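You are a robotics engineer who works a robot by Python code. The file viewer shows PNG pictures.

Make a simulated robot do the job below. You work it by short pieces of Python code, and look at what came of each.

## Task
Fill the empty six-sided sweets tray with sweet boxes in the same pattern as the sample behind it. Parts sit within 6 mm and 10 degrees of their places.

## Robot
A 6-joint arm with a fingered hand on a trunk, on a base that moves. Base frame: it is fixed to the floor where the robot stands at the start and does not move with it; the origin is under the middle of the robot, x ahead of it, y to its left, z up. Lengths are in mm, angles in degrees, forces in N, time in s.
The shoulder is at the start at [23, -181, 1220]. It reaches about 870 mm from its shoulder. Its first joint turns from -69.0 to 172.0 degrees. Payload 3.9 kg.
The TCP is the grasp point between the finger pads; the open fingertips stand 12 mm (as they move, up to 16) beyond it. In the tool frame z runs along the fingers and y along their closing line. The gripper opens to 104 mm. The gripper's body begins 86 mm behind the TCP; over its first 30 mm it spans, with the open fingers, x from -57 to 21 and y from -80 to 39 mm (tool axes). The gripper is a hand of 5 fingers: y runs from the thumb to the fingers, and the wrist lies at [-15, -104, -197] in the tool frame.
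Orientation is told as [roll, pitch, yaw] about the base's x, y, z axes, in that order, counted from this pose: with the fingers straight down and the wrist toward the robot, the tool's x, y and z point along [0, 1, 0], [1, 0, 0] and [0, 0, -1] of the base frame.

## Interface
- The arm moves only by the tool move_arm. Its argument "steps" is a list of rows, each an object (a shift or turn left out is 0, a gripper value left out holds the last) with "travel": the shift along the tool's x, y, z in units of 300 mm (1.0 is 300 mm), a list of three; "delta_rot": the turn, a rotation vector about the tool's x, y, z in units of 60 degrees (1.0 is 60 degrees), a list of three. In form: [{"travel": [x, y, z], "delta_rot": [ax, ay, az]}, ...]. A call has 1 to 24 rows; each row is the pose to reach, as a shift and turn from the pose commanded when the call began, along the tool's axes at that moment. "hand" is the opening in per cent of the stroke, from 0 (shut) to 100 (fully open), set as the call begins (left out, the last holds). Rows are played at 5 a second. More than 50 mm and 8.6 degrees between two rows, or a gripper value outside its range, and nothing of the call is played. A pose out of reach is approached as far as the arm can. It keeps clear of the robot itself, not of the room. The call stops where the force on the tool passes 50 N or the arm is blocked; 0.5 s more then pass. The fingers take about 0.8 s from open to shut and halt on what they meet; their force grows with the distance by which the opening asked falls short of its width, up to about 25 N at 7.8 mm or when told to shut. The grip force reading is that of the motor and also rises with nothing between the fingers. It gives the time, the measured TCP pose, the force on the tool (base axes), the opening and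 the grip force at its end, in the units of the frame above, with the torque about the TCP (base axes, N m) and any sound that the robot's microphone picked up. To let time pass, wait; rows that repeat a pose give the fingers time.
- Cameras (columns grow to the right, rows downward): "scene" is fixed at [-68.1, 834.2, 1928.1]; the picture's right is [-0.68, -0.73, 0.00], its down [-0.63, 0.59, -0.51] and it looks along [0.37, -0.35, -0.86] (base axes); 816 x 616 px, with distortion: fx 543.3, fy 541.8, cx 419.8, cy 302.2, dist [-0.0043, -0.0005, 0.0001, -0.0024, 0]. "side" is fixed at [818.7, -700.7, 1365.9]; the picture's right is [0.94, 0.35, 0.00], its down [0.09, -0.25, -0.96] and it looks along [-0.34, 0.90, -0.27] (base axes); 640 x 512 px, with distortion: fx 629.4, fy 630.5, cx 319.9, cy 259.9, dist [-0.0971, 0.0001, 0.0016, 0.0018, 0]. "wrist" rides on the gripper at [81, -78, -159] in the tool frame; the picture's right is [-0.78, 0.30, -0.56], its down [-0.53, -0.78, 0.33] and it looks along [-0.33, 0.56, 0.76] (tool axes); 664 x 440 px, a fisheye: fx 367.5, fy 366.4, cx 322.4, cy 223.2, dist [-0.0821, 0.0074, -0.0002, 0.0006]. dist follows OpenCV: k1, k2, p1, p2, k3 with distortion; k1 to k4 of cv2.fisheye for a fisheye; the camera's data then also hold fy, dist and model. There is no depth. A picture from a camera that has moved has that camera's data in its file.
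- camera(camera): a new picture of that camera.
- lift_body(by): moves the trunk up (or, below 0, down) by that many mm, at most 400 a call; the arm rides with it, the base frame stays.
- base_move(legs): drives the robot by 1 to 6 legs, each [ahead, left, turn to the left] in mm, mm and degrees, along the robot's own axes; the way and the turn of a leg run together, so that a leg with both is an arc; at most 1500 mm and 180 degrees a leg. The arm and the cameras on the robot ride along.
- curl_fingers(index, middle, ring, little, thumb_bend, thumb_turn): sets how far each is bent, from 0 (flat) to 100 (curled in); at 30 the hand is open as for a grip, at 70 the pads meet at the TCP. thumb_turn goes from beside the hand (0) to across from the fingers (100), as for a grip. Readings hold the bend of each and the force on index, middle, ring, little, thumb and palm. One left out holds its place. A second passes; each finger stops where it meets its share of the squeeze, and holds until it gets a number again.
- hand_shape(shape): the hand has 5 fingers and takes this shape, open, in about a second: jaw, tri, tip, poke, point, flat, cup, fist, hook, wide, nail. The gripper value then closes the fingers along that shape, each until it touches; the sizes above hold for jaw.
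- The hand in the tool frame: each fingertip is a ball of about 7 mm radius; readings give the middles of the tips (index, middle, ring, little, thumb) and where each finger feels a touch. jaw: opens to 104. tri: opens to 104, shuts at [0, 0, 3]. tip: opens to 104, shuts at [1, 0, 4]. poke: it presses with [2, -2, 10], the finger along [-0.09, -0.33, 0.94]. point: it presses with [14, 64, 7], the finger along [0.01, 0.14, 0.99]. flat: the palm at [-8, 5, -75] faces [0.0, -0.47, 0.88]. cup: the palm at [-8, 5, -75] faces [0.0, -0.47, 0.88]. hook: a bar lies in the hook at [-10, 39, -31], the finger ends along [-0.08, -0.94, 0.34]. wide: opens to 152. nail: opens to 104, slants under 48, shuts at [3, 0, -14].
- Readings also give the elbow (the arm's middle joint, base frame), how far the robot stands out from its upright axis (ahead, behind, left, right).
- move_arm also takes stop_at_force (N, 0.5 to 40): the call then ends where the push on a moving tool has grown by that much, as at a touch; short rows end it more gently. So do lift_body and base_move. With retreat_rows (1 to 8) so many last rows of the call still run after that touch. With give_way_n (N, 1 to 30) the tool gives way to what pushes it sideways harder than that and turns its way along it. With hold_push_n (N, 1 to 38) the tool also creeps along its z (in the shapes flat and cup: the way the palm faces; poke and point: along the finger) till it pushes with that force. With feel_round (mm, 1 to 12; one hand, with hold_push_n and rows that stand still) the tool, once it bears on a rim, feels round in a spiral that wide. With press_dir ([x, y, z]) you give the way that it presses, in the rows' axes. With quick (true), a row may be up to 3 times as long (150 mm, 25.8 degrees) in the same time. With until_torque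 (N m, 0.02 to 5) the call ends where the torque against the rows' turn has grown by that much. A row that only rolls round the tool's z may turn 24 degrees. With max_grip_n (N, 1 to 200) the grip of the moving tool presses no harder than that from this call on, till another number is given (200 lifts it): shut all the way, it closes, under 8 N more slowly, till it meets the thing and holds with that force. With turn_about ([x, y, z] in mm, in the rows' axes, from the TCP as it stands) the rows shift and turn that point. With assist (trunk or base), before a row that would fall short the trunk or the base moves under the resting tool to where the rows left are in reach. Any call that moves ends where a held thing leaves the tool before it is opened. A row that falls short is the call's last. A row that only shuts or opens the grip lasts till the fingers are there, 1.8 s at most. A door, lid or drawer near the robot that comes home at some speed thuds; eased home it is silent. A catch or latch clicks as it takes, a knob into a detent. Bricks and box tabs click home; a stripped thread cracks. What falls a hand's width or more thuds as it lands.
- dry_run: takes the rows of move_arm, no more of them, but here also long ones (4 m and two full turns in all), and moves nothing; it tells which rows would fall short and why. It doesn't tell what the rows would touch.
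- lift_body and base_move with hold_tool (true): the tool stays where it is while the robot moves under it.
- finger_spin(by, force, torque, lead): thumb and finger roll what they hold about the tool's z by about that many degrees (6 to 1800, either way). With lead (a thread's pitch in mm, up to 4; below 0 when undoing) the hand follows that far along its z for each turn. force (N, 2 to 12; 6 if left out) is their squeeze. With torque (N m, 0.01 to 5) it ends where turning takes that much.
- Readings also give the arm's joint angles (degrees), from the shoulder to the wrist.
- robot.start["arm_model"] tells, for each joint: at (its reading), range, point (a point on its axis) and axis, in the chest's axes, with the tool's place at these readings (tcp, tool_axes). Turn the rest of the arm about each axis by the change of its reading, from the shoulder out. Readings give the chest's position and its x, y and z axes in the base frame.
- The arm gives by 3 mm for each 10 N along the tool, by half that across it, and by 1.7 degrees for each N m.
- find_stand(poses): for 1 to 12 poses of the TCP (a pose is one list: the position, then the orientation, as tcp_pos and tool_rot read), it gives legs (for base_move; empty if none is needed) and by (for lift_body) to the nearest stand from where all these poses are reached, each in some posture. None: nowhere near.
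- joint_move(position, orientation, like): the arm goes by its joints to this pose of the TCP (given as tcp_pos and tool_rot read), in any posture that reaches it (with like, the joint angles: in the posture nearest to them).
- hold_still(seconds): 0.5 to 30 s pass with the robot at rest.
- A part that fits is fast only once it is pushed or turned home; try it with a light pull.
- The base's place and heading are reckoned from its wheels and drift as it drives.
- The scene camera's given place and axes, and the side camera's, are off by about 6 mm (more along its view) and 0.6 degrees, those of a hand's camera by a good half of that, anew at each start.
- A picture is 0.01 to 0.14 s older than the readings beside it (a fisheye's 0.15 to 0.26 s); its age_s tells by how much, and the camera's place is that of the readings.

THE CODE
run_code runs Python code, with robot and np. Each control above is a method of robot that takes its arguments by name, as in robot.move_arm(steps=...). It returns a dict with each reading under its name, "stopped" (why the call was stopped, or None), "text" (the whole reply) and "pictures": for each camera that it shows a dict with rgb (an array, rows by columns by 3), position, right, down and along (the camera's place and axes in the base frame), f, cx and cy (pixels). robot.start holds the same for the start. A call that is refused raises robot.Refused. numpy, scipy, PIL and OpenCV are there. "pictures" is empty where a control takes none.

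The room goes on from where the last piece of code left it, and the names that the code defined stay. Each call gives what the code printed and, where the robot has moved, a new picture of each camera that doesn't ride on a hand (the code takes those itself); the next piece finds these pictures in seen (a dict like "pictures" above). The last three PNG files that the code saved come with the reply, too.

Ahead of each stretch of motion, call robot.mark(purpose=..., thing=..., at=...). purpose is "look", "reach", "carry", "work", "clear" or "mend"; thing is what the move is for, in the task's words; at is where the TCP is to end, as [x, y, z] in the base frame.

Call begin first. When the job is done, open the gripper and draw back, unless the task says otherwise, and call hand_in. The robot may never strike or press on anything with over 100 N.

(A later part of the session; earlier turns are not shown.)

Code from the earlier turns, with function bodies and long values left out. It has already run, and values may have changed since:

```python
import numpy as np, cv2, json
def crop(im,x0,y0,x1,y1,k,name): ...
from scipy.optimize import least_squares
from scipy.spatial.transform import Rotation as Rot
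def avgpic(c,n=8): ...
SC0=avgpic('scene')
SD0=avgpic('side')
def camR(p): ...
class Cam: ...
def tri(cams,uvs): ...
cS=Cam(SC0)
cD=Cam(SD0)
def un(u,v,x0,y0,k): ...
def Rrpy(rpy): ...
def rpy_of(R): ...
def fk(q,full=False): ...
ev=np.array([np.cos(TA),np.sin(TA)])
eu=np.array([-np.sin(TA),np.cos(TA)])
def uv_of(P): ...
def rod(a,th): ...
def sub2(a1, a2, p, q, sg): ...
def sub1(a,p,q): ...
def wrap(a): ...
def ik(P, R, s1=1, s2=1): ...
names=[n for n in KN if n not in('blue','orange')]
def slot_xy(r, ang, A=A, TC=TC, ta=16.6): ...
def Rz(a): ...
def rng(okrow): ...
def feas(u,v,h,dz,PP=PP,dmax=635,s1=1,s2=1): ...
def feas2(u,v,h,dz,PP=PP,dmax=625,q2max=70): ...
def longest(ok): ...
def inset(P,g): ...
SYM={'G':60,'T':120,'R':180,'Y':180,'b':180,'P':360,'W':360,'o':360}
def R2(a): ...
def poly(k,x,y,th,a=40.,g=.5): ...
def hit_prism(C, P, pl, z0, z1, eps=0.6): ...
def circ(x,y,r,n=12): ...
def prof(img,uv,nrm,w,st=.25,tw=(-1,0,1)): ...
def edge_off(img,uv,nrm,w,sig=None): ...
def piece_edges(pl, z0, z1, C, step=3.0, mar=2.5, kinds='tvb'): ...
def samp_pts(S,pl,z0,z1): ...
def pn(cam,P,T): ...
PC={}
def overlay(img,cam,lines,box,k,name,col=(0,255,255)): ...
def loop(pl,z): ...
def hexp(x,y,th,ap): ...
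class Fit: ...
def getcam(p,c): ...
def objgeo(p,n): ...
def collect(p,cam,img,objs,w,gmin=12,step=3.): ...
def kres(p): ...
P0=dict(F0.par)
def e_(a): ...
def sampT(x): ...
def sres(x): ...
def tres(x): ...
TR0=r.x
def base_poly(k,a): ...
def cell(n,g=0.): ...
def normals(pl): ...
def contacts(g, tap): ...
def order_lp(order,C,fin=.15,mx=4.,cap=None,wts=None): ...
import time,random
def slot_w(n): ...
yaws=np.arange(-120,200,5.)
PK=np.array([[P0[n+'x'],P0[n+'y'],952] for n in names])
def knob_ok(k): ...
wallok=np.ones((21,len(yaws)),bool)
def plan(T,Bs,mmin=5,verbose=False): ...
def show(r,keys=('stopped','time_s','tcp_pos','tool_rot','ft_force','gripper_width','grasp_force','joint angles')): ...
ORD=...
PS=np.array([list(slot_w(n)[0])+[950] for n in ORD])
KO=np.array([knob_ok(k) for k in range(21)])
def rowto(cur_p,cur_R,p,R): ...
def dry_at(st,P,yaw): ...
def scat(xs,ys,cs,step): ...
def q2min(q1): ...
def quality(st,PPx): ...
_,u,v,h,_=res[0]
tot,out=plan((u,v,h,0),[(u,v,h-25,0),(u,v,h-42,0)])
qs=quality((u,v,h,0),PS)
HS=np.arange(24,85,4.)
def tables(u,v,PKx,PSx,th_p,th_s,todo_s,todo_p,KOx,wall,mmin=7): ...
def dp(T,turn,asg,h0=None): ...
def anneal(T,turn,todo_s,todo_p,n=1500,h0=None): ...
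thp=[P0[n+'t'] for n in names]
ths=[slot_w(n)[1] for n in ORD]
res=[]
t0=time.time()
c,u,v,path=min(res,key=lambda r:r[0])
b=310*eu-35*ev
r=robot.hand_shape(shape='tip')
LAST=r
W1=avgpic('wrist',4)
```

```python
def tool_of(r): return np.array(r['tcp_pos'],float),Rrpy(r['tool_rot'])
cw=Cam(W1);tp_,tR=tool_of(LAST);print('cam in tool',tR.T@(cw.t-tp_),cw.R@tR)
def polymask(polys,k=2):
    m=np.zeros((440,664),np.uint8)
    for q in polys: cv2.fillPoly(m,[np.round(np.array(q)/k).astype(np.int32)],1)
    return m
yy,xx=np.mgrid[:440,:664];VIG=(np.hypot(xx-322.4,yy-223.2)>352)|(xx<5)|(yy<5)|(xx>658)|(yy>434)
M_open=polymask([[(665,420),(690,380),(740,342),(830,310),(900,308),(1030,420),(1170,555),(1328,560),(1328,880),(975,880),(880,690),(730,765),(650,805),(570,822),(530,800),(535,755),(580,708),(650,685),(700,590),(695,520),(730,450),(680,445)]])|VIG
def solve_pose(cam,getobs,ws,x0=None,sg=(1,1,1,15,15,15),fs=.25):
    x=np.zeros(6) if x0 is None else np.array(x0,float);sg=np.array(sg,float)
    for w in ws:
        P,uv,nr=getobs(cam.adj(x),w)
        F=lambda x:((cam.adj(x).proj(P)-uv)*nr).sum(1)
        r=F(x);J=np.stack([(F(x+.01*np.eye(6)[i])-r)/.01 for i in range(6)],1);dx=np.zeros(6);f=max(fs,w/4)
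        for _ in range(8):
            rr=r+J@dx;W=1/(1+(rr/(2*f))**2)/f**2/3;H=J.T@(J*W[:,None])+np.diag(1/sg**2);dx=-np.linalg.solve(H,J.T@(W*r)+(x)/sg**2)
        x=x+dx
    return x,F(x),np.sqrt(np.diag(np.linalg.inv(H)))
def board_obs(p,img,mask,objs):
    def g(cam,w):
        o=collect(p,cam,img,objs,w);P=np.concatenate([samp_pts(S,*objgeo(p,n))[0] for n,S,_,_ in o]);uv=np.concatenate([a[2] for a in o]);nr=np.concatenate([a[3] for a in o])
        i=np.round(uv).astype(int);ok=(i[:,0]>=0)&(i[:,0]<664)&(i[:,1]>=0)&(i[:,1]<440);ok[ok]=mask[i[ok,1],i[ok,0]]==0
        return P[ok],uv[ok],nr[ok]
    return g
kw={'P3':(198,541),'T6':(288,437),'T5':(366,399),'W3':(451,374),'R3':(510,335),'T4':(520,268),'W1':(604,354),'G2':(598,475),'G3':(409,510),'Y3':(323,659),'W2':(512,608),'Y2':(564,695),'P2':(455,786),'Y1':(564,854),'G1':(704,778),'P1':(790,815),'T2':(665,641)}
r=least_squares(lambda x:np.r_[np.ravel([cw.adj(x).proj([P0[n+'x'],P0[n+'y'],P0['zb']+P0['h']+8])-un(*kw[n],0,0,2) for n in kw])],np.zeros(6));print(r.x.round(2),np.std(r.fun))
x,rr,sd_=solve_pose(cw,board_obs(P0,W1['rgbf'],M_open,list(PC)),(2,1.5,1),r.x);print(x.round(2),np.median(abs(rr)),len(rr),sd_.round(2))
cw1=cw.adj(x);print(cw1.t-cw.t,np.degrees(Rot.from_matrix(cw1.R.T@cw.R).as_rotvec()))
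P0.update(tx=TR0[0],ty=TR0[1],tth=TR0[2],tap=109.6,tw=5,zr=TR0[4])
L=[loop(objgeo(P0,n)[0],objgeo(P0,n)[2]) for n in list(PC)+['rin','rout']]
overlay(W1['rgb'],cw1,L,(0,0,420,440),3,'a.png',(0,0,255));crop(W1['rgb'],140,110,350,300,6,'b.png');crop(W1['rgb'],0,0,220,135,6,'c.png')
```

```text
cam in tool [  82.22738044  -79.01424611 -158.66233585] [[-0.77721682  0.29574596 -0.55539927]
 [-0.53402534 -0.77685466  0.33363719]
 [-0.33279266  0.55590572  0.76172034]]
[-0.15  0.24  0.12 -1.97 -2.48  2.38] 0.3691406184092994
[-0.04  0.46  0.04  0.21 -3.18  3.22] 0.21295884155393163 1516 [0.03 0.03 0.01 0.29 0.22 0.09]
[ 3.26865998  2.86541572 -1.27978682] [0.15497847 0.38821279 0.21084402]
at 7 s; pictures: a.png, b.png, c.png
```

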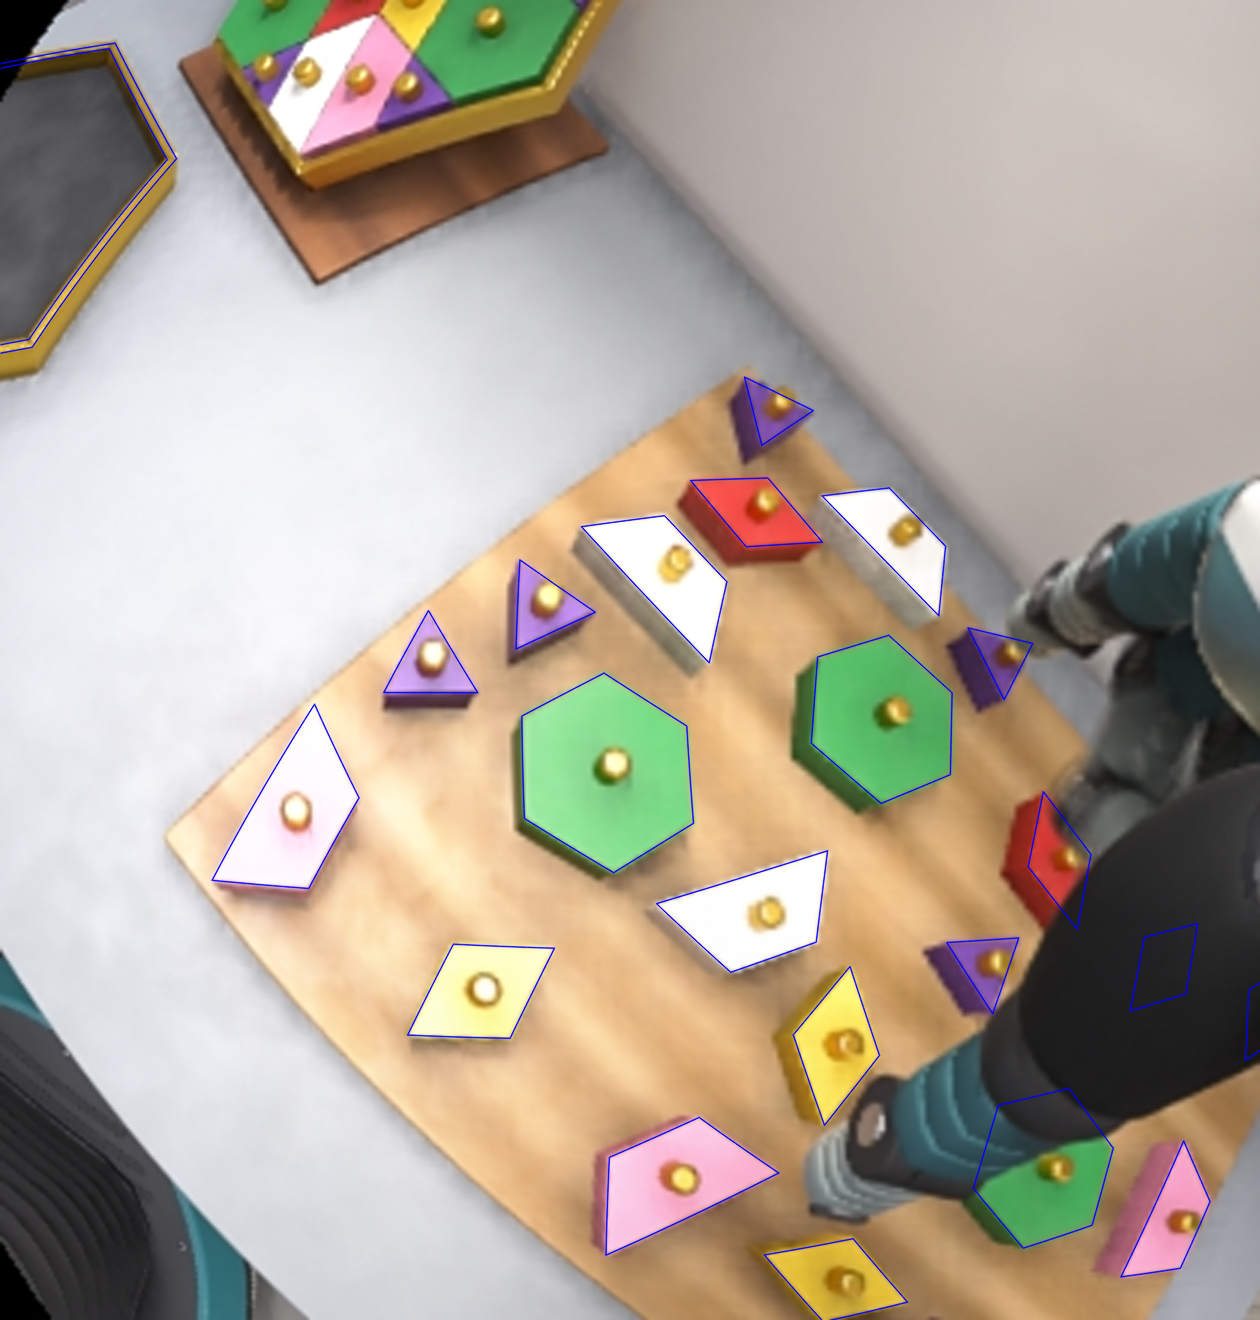

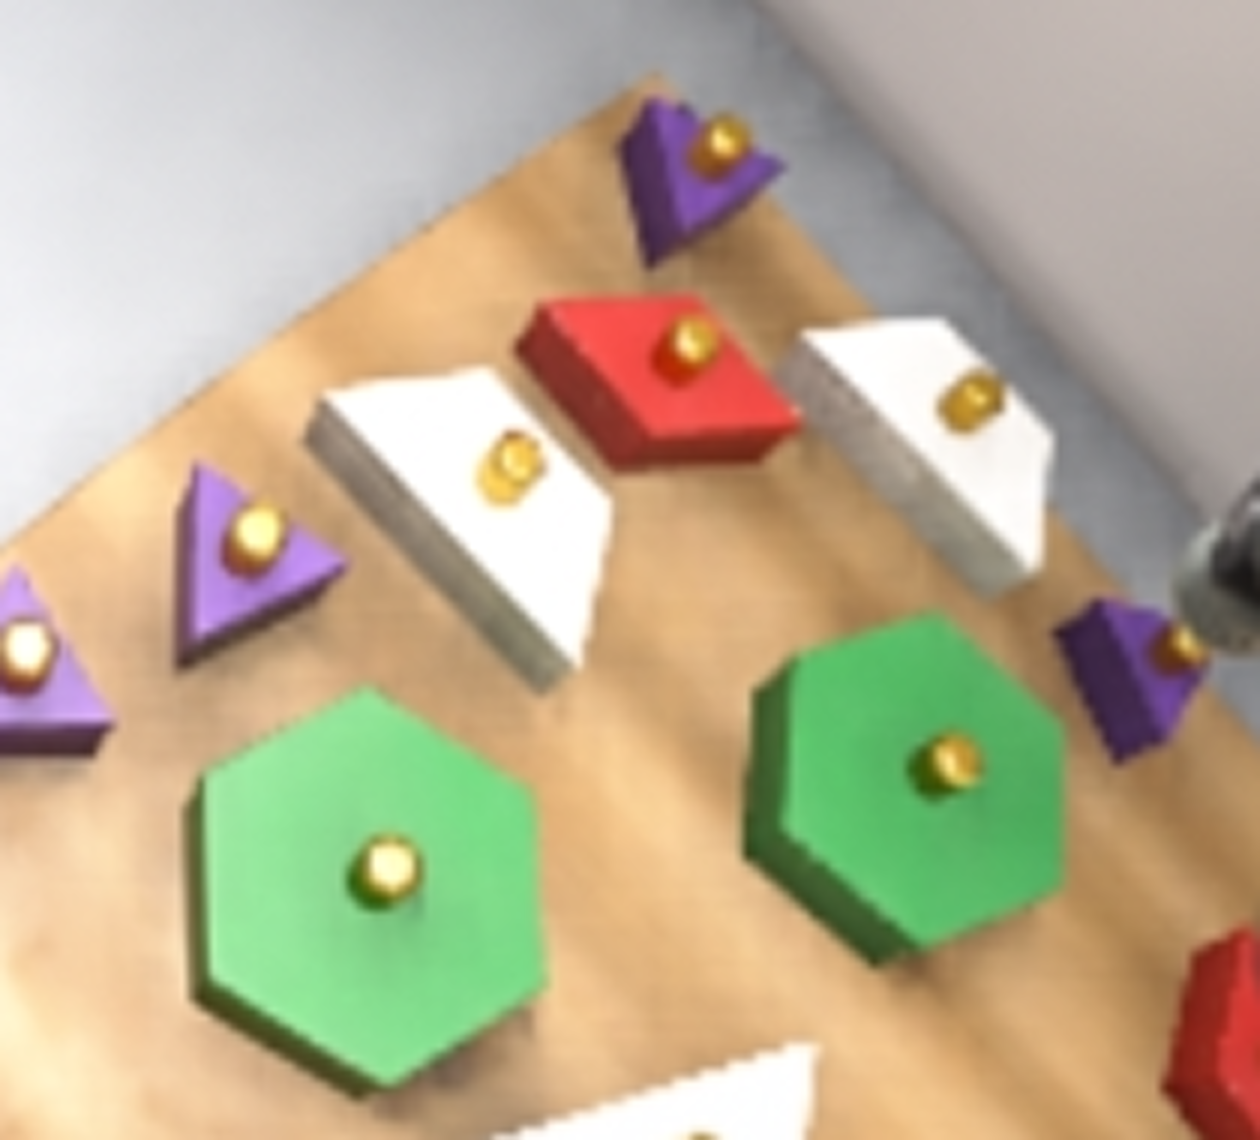

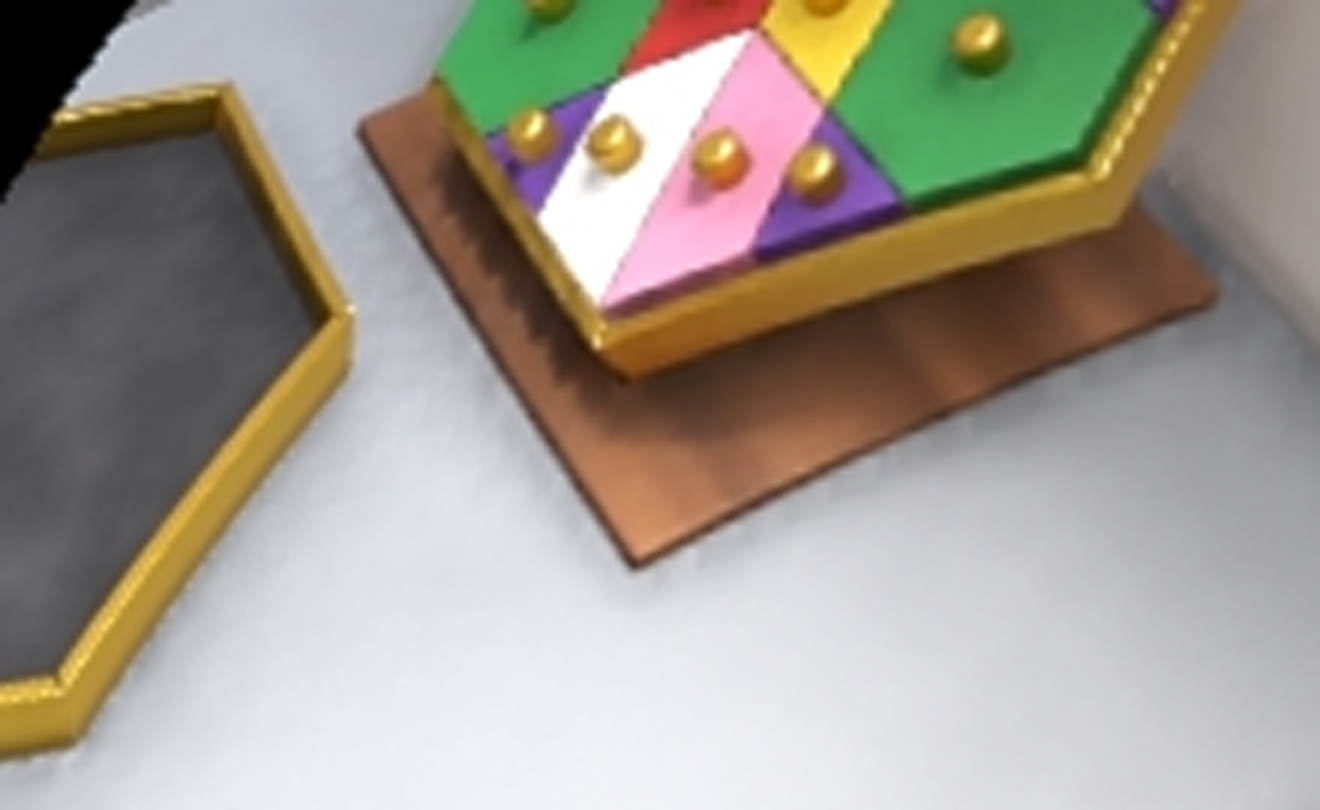

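```python
from scipy.interpolate import CubicSpline, PchipInterpolator
def do(fn,**kw):
    global LAST
    r=getattr(robot,fn)(**kw);LAST=r;return r
def cur():
    p,R=tool_of(LAST);return np.r_[p,LAST['tool_rot'][2]]
def chest(): return np.array(LAST['chest position']),np.array(LAST['chest axes']).T
def ikq(poses):
    poses=np.atleast_2d(poses);pc,Rc=chest();R=np.array([Rrpy([0,0,y]) for y in poses[:,3]])
    q,ok,d,el=ik((poses[:,:3]-pc)@Rc,Rc.T@R);el=el@Rc.T+pc
    m=np.minimum.reduce([(q[:,1]-q2min(q[:,0]))*1.3,(78-q[:,1])/1.5,(642-d)/2.5,144-q[:,3],115-np.abs(q[:,5]),(el[:,2]-990)/3,q[:,0]+66,164-np.abs(q[:,4])])
    return q,np.where(ok,m,-9)
def timed(D,vmax=46.,wmax=8.,acc=16.,v_end=6.):
    # D dense poses (x,y,z,yaw) -> rows with eased speed
    ds=np.maximum(np.linalg.norm(np.diff(D[:,:3],axis=0),axis=1),np.abs(np.diff(D[:,3]))*vmax/wmax);S=np.r_[0,np.cumsum(np.maximum(ds,1e-6))]
    v=np.minimum(vmax,np.minimum(np.sqrt(8**2+2*acc*S),np.sqrt(v_end**2+2*acc*.7*(S[-1]-S))));t=np.r_[0,np.cumsum(np.diff(S)/(.5*(v[1:]+v[:-1])))]
    n=max(1,int(np.ceil(t[-1])));tt=np.linspace(0,t[-1],n+1)[1:]
    return np.stack([np.interp(tt,t,D[:,k]) for k in range(4)],1)
def bez(ctrl,n=200):
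    from math import comb
    c=np.array(ctrl,float);t=np.linspace(0,1,n)[:,None];k=len(c)-1
    return sum(comb(k,i)*t**i*(1-t)**(k-i)*c[i] for i in range(k+1))
def rows_abs(poses,level=True):
    p,R=tool_of(LAST);n=len(poses);tl=np.array(LAST['tool_rot'][:2]);out=[]
    for i,q in enumerate(poses):
        f=1-(i+1)/n if level else 1
        out.append(rowto(p,R,q[:3],Rrpy([tl[0]*f,tl[1]*f,q[3]])))
    return out
def run_path(poses,level=True,minm=2,**kw):
    q,m=ikq(poses);assert m.min()>minm,('margin',m.round())
    assert len(poses)<=24,len(poses)
    return do('move_arm',steps=rows_abs(poses,level),**kw)
VIEWS=[]
def snap(tag,n=4):
    w=avgpic('wrist',n);VIEWS.append(dict(tag=tag,pic=w,read={k:v for k,v in LAST.items() if k not in('pictures','text')}));return VIEWS[-1]
VIEWS.append(dict(tag='over',pic=W1,read={k:v for k,v in LAST.items() if k not in('pictures','text')}))
tgt=np.array([587.5,100.2,985,10]);c=cur()
poses=timed(bez([c,[tgt[0],tgt[1],tgt[2]+70,tgt[3]],tgt]));print(len(poses),ikq(poses)[1].round())
robot.mark(purpose='reach',thing='green six-sided sweet box',at=[588,100,953])
r=run_path(poses,hand=30);print(r['text'])
V=snap('hoverG1');crop(V['pic']['rgb'],0,0,664,440,2,'a.png');crop(V['pic']['rgb'],170,170,420,420,5,'b.png')
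```

```text
10 [ 7. 13. 19. 16. 15. 15. 16. 17. 18. 19.]
time_s: 10.0
tcp_pos: [587.9, 101.1, 985.0]
tool_rot: [-0.2, -0.1, 10.0]
ft_force: [-0.6, 0.2, 0.2]
ft_torque: [0.0, 0.01, 0.01]
gripper_width: 29.6
grasp_force: 0.0
shape: tip
bend: [57.0, 93.0, 95.0, 96.0, 59.0, 100.0]
finger forces: [0.0, 0.1, 0.0, 0.0, 0.0, 0.0]
fingertips: [[-0.2, 22.2, 3.7], [-8.8, -3.9, -46.4], [-25.3, -7.4, -54.8], [-36.2, -8.5, -61.8], [0.5, -23.2, 3.6]]
joint angles: [11.5, 48.2, 0.0, 87.5, 32.4, -65.8, 25.1]
elbow: [187.6, -22.2, 1137.1]
joints allow a turn about the tool's z of: [110.0, -70.0]
trunk travel left (down, up): [-450.0, 7.0]
robot x, y, heading: [-120.7, 279.4, 35.3]
stands out: [528.0, 284.0, 284.0, 622.0]
chest position: [-146.5, 258.6, 1345.4]
chest axes: [[0.8181, 0.5751, -0.0008], [-0.5751, 0.818, 0.0039], [0.0029, -0.0027, 1.0]]
at 10 s; pictures: scene, side, a.png, b.png
```

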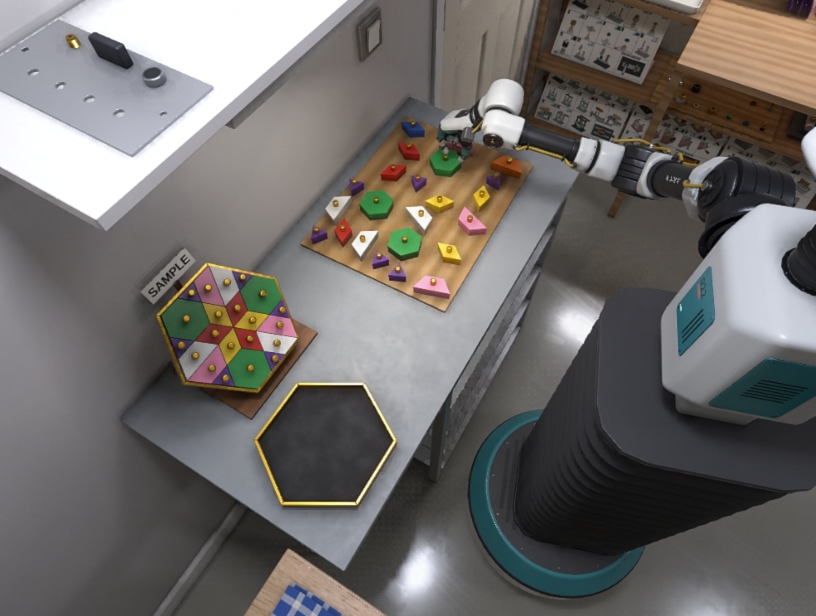

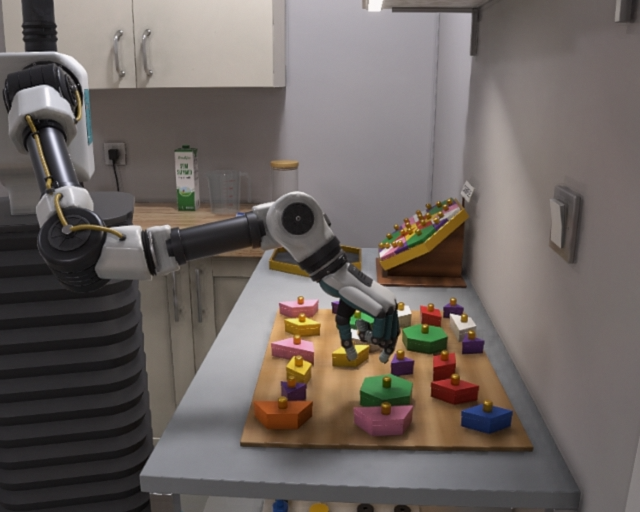

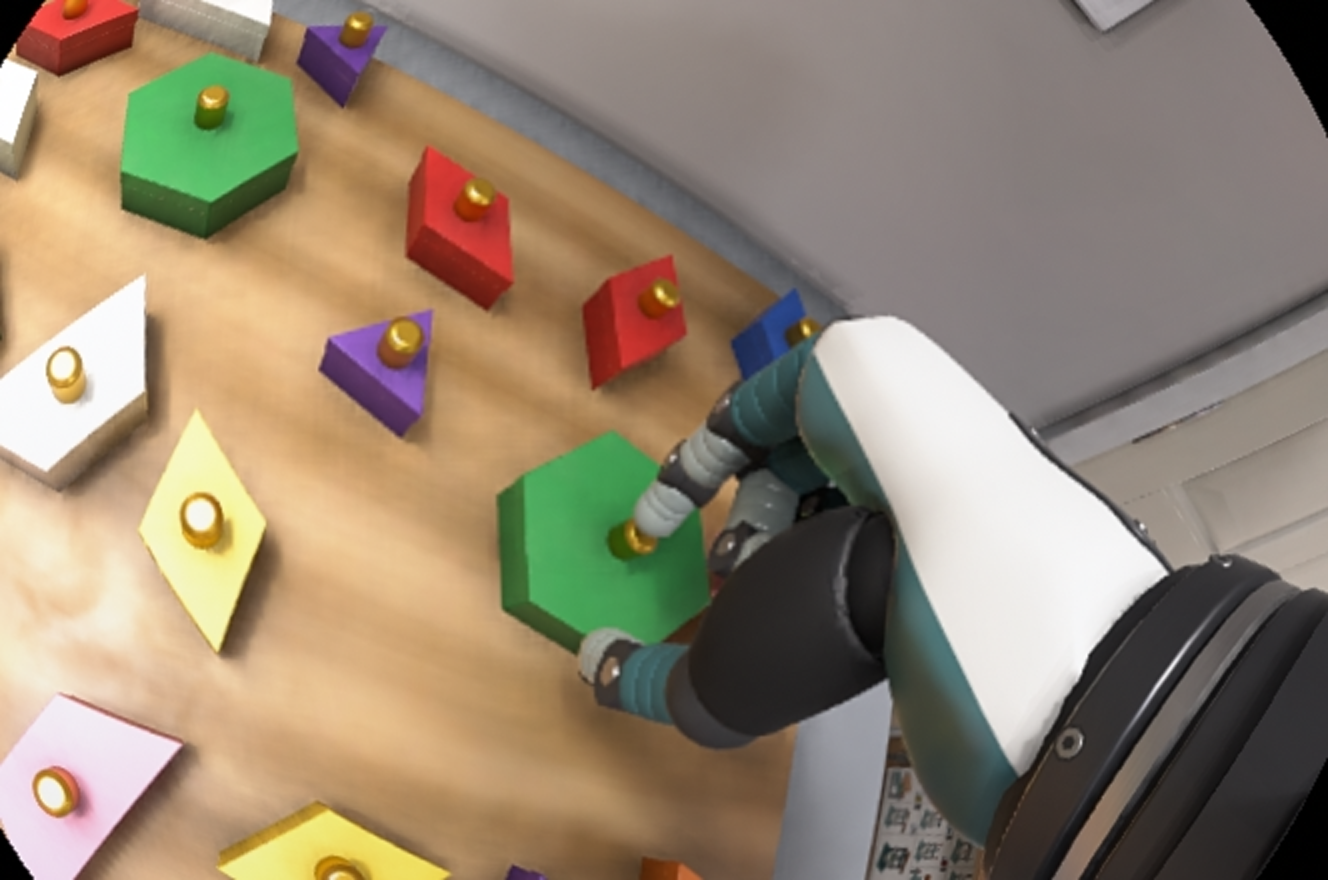

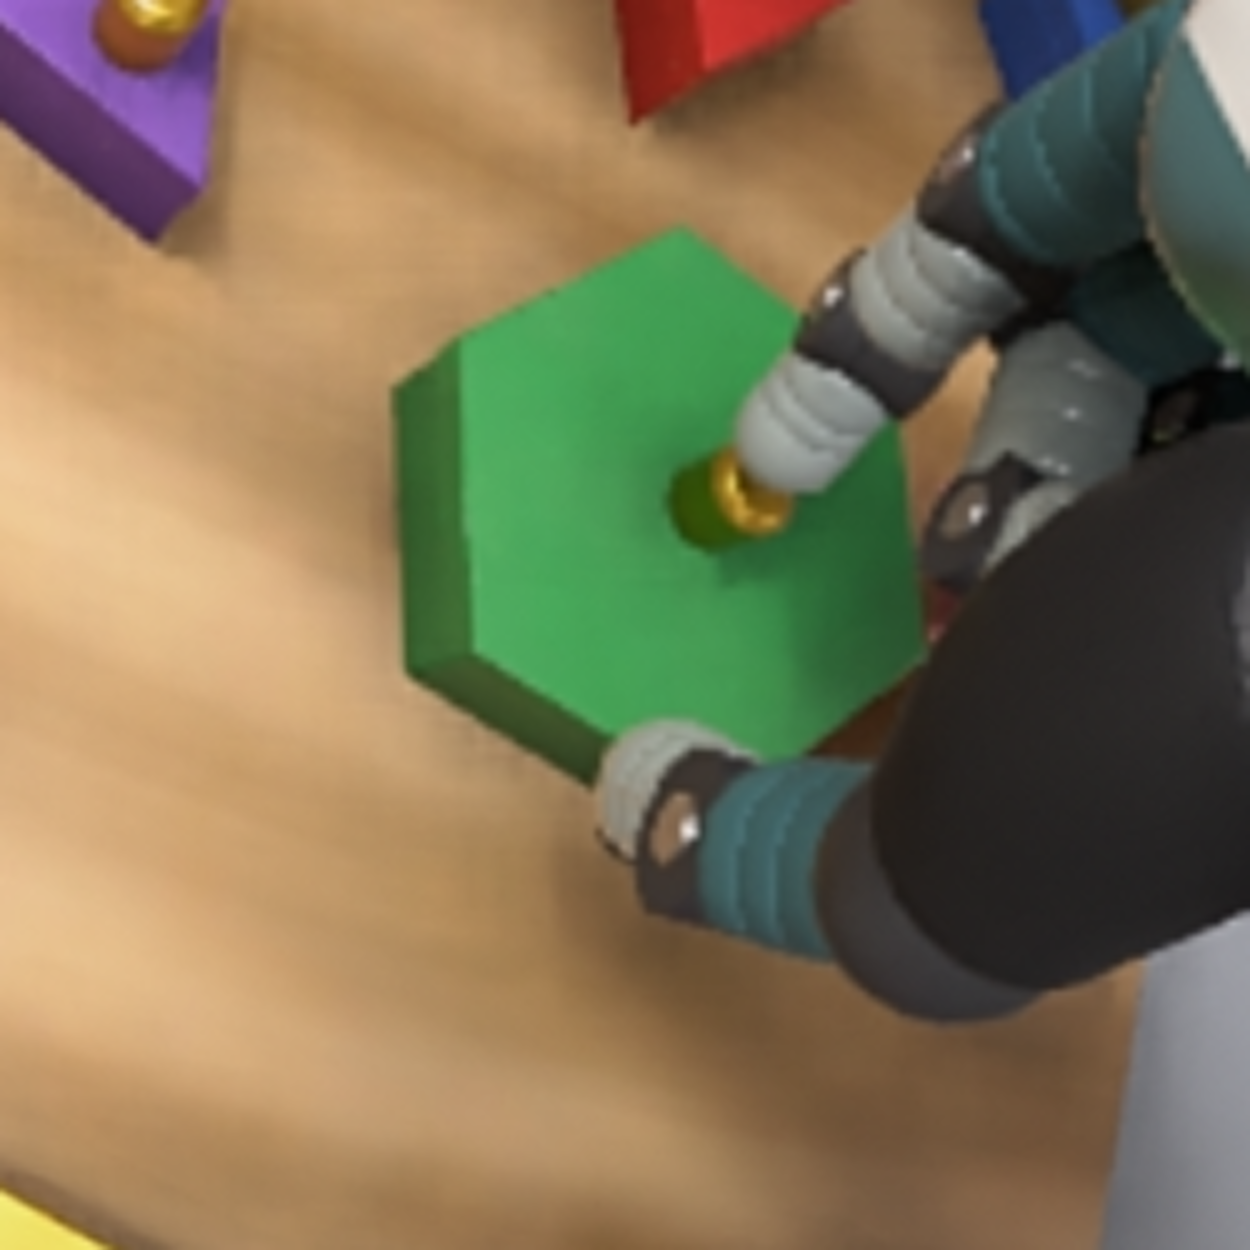

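```python
M_30=polymask([[(625,515),(640,480),(662,445),(700,420),(722,380),(820,312),(900,308),(1030,420),(1170,555),(1328,560),(1328,880),(975,880),(880,690),(750,755),(700,755),(660,730),(590,712),(572,670),(585,625),(625,620),(650,637),(682,638),(705,595),(700,545),(725,495),(690,530),(660,545)]])|VIG
cw=Cam(V['pic']);tp_,tR=tool_of(V['read']);print('cam in tool',tR.T@(cw.t-tp_))
kw={'G2':(211,107),'T3':(356,29),'R2':(475,199),'R1':(660,298),'T2':(401,342),'W2':(66,374),'Y2':(202,520),'P2':(55,791),'G1':(633,538)}
r=least_squares(lambda x:np.r_[np.ravel([cw.adj(x).proj([P0[n+'x'],P0[n+'y'],P0['zb']+P0['h']+8])-un(*kw[n],0,0,2) for n in kw])],np.zeros(6));print(r.x.round(2),np.std(r.fun))
x2,rr,sd_=solve_pose(cw,board_obs(P0,V['pic']['rgbf'],M_30,list(PC)),(3,2,1.5,1),r.x);print(x2.round(2),np.median(abs(rr)),len(rr))
CAMS={'S':(cS,SC0['rgbf'],None),'D':(cD,SD0['rgbf'],None),'A':(Cam(W1),W1['rgbf'],M_open),'B':(cw,V['pic']['rgbf'],M_30)}
par=dict(P0);par['gb']=0.
for i in range(6): par['A%d'%i]=x[i];par['B%d'%i]=x2[i]
def getcam(p,c): return CAMS[c][0].adj([p[c+str(i)] for i in range(6)])
def inmask(uv,mask):
    i=np.round(uv).astype(int);ok=(i[:,0]>=0)&(i[:,0]<664)&(i[:,1]>=0)&(i[:,1]<440);ok[ok]=mask[i[ok,1],i[ok,0]]==0;return ok
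def bundle(par,cams,objs,free,pri,ws=(1.2,1.),gam=1.):
    F=Fit(par)
    for w in ws:
        obs={}
        for c in cams:
            im=CAMS[c][1];im=im if gam==1 else (255*(im/255)**gam).astype(np.float32)
            o=collect(F.par,getcam(F.par,c),im,objs[c],w,step=3. if c in'SD' else 2.)
            if CAMS[c][2] is not None: o=[(n,S[k],u[k],nr[k]) for n,S,u,nr in o for k in[inmask(u,CAMS[c][2])] if k.any()]
            obs[c]=o
        def resf(p):
            r=[];G={n:objgeo(p,n) for n in PC};Gb={n:poly(n[0],p[n+'x'],p[n+'y'],p[n+'t'],p['a'],p['g']+p['gb']) for n in PC} if p['gb'] else None
            for c in obs:
                cam=getcam(p,c);Ps=[]
                for n,S,_,_ in obs[c]:
                    P=samp_pts(S,*G[n])[0]
                    if Gb: P=P+(1-S[:,3:4])*(samp_pts(S,Gb[n],*G[n][1:])[0]-P)
                    Ps.append(P)
                r.append(((cam.proj(np.concatenate(Ps))-np.concatenate([o[2] for o in obs[c]]))*np.concatenate([o[3] for o in obs[c]])).sum(1)*(.6 if c in'SD' else 1))
            return np.concatenate(r)
        F.solve(free,resf,pri)
    F.obs=obs;return F
free={n+k:None for n in PC for k in'xyt'};free.update({c+str(i):(.45 if i<3 else 5 if i<5 else 8) for c in'SD' for i in range(6)})
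free.update({c+str(i):(.6 if i<3 else 5) for c in'AB' for i in range(6)});free.update({'zb':None,'h':None,'g':1.,'gb':2.});par['a']=42.
pri={k:0. for k in free if len(k)==2 and k[0] in'SDAB' and k[1].isdigit()}
t0=time.time();F1=bundle(par,'SDAB',{c:list(PC) for c in'SDAB'},free,pri);p=F1.par;print(time.time()-t0,np.median(abs(F1.r)))
print({k:round(float(p[k]),2) for k in free if k[:-1] not in PC})
for c in'AB': print(c,getcam(p,c).t-CAMS[c][0].t,np.degrees(Rot.from_matrix(getcam(p,c).R.T@CAMS[c][0].R).as_rotvec()))
L=[loop(objgeo(p,n)[0],z) for n in PC for z in objgeo(p,n)[1:]]
overlay(V['pic']['rgb'],getcam(p,'B'),L,(40,10,280,230),6,'a.png',(0,0,255));crop(V['pic']['rgb'],40,10,280,230,6,'b.png')
def ball(cam,c,r):
    d=c-cam.t;d/=np.linalg.norm(d);a=np.cross(d,[0,0,1.]);a/=np.linalg.norm(a);b=np.cross(d,a);t=np.linspace(0,2*np.pi,25)[:,None];return c+r*(np.cos(t)*a+np.sin(t)*b)
overlay(V['pic']['rgb'],cw,[ball(cw,tp_+tR@np.array(V['read']['fingertips'][i]),7) for i in(0,1,4)],(260,200,400,370),7,'c.png');
```

```text
cam in tool [  81.94929585  -77.17400707 -158.62195795]
[-3.37  0.78 -4.62 -9.64 18.8   3.31] 7.185795214936038
[ -3.94  -0.43  -4.06 -15.23  19.32   4.67] 0.47413652607601 299
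9.251739740371704 0.10027642778656656
{'S0': 0.23, 'S1': -0.06, 'S2': 0.46, 'S3': -2.43, 'S4': -6.75, 'S5': -15.8, 'D0': 0.26, 'D1': 0.05, 'D2': 0.32, 'D3': 3.35, 'D4': -1.32, 'D5': -5.54, 'A0': -0.14, 'A1': 0.44, 'A2': 0.01, 'A3': 5.37, 'A4': -5.7, 'A5': 0.89, 'B0': -4.07, 'B1': -0.87, 'B2': -3.96, 'B3': -12.53, 'B4': 15.34, 'B5': 3.57, 'zb': 919.21, 'h': 23.76, 'g': 0.46, 'gb': 0.65}
A [6.15327078 2.57732309 4.19547569] [0.22864275 0.32228658 0.23064322]
B [-13.48125579  -2.08510394 -14.80069948] [ 3.55340543 -4.40241352 -1.021192  ]
at 10 s; pictures: a.png, b.png, c.png
```

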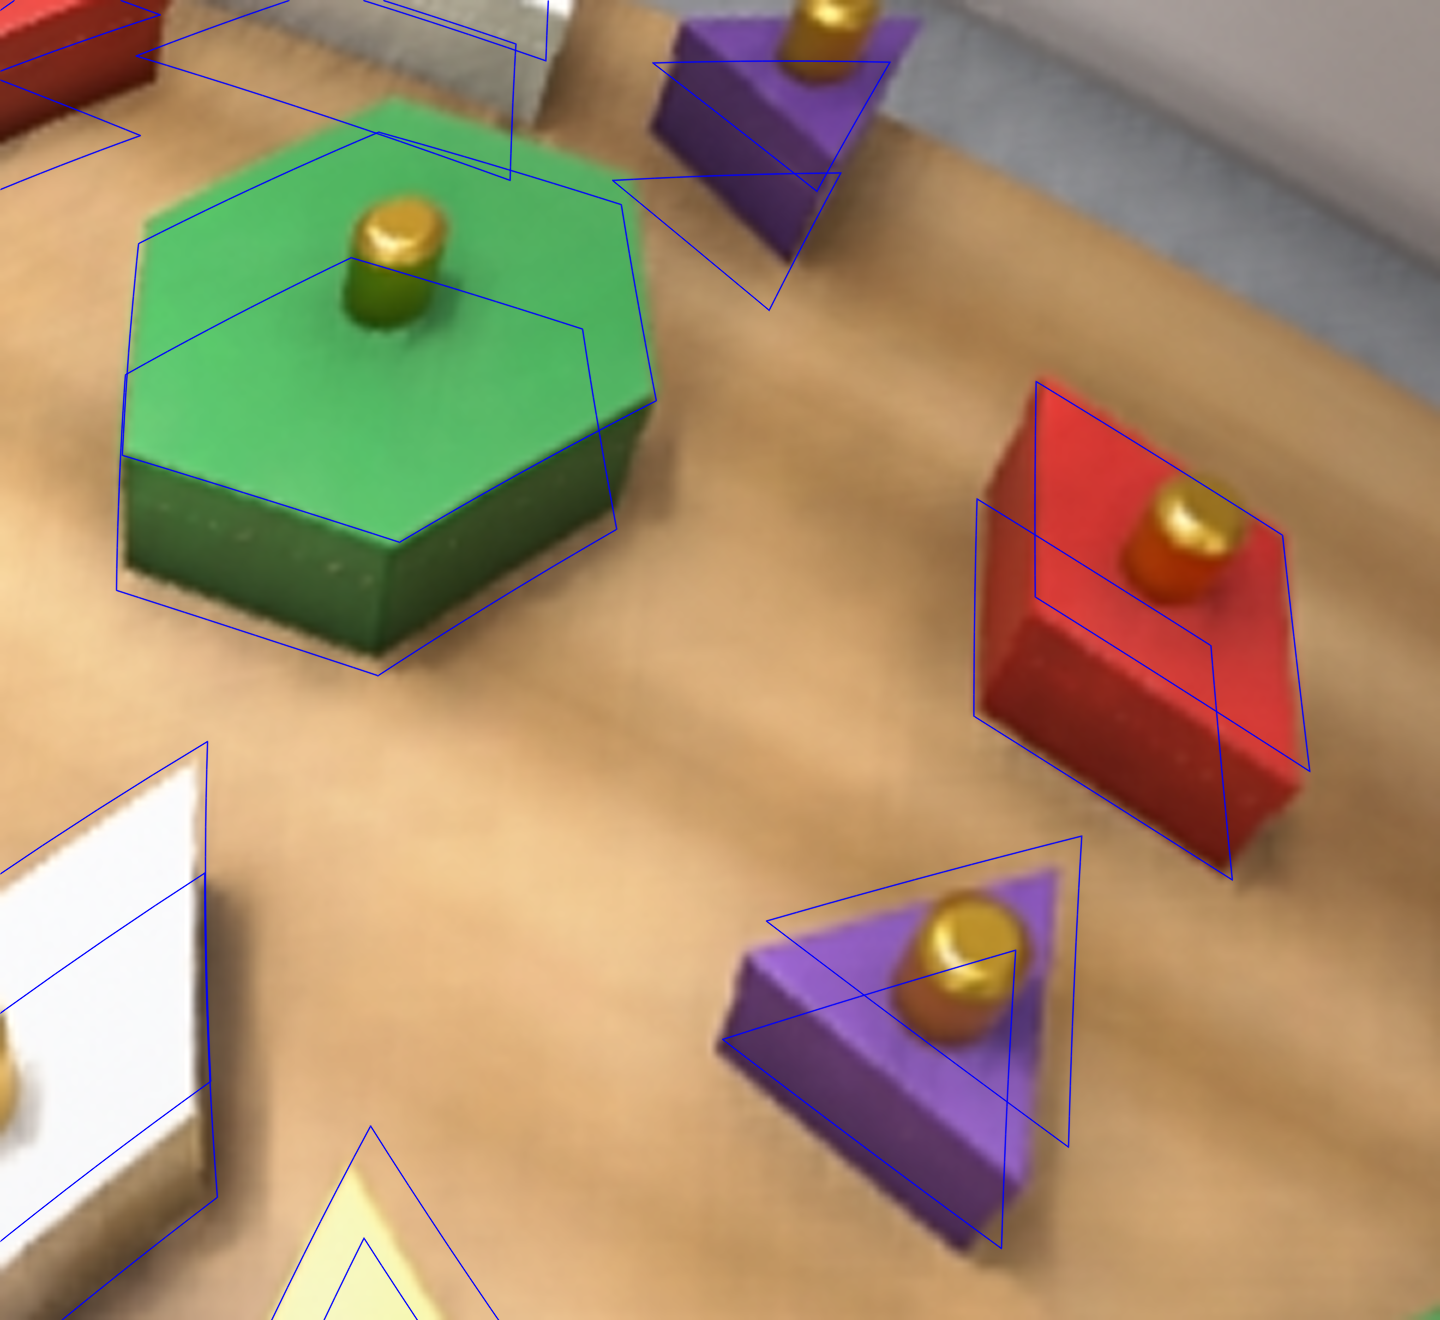

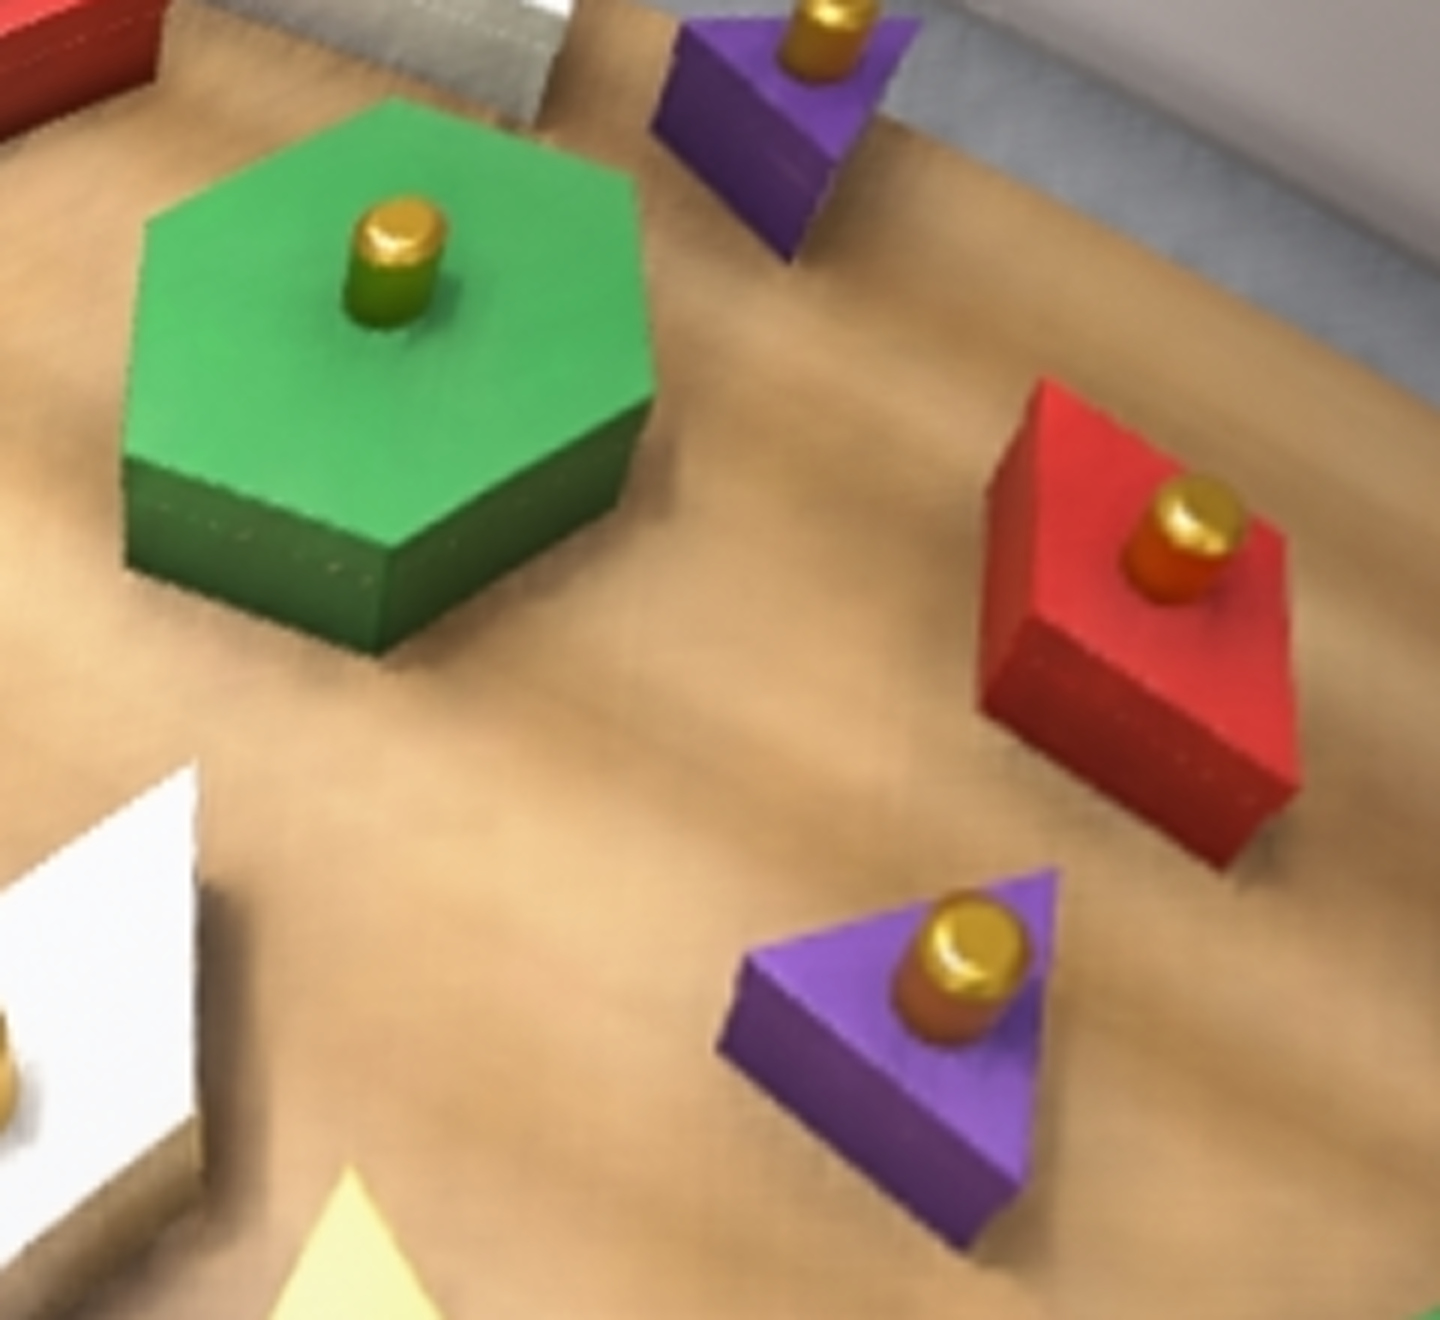

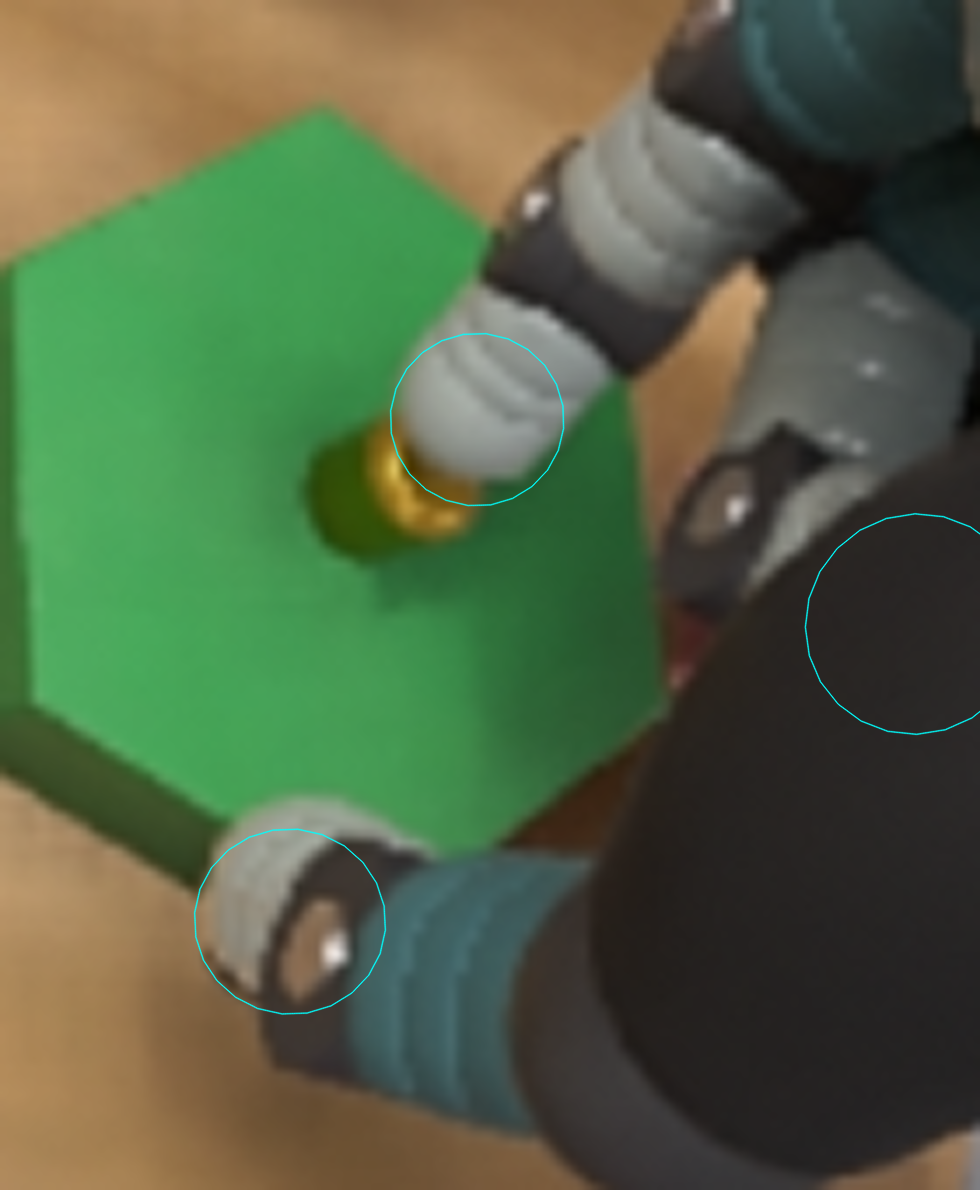

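```python
SCb=avgpic('scene',4);SDb=avgpic('side',4)
a=crop(SDb['rgb'],230,280,550,460,4,'b.png')
kw2={k:v for k,v in kw.items() if k!='G1'}
r=least_squares(lambda x:np.r_[np.ravel([cw.adj(x).proj([P0[n+'x'],P0[n+'y'],P0['zb']+P0['h']+8])-un(*kw2[n],0,0,2) for n in kw2])],np.zeros(6));print(r.x.round(2),np.std(r.fun))
oth_=[n for n in PC if n!='G1']
x2,rr,sd_=solve_pose(cw,board_obs(P0,V['pic']['rgbf'],M_30,oth_),(3,2,1.5,1),r.x);print(x2.round(2),np.median(abs(rr)),len(rr))
par=dict(P0);par['gb']=0.;par['a']=42.
for i in range(6): par['A%d'%i]=x[i];par['B%d'%i]=x2[i]
F1=bundle(par,'SDAB',{'S':list(PC),'D':list(PC),'A':list(PC),'B':oth_},free,pri);p=F1.par;print(np.median(abs(F1.r)))
print({k:round(float(p[k]),2) for k in free if k[:-1] not in PC})
for c in'AB': print(c,getcam(p,c).t-CAMS[c][0].t,np.degrees(Rot.from_matrix(getcam(p,c).R.T@CAMS[c][0].R).as_rotvec()))
cB=getcam(p,'B');vs=cB.onz(np.array([un(u,v,170,170,5) for u,v in[(685,228),(460,345),(472,652),(925,655)]]),p['zb']+p['h']);print(vs,(vs[1]+vs[3])/2,p['G1x'],p['G1y'],p['G1t'])
L=[loop(objgeo(p,n)[0],z) for n in PC for z in objgeo(p,n)[1:]]
overlay(V['pic']['rgb'],getcam(p,'B'),L,(40,10,280,230),6,'a.png',(0,0,255));
```

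```text
[-0.34  0.65 -0.06 -3.6  -3.26 -0.26] 0.2057123754706594
[-0.04  0.48  0.09 -4.18 -4.18 -0.29] 0.2860470568497577 811
0.10128519582504909
{'S0': 0.12, 'S1': -0.13, 'S2': 0.34, 'S3': 0.64, 'S4': -2.2, 'S5': -8.98, 'D0': 0.24, 'D1': -0.02, 'D2': 0.24, 'D3': -2.77, 'D4': 3.22, 'D5': -3.79, 'A0': -0.02, 'A1': 0.25, 'A2': -0.03, 'A3': 0.3, 'A4': -0.87, 'A5': 1.9, 'B0': 0.05, 'B1': 0.3, 'B2': -0.05, 'B3': -2.16, 'B4': -2.1, 'B5': -0.09, 'zb': 915.65, 'h': 23.55, 'g': 0.57, 'gb': 0.62}
A [ 1.71894285  0.71609952 -0.98825534] [0.11559115 0.21347817 0.07721758]
B [ 0.44027362  2.94770397 -0.44466713] [0.20856734 0.2257254  0.03431213]
[[654.24249028 123.11024893 939.20441207]
 [615.38476781 138.96603699 939.20441207]
 [583.06759018 115.10838472 939.20441207]
 [626.44687707  58.09403953 939.20441207]] [620.91582244  98.53003826 939.20441207] 591.2142016848234 99.36599298263647 37.470551466287986
at 10 s; pictures: b.png, a.png
```

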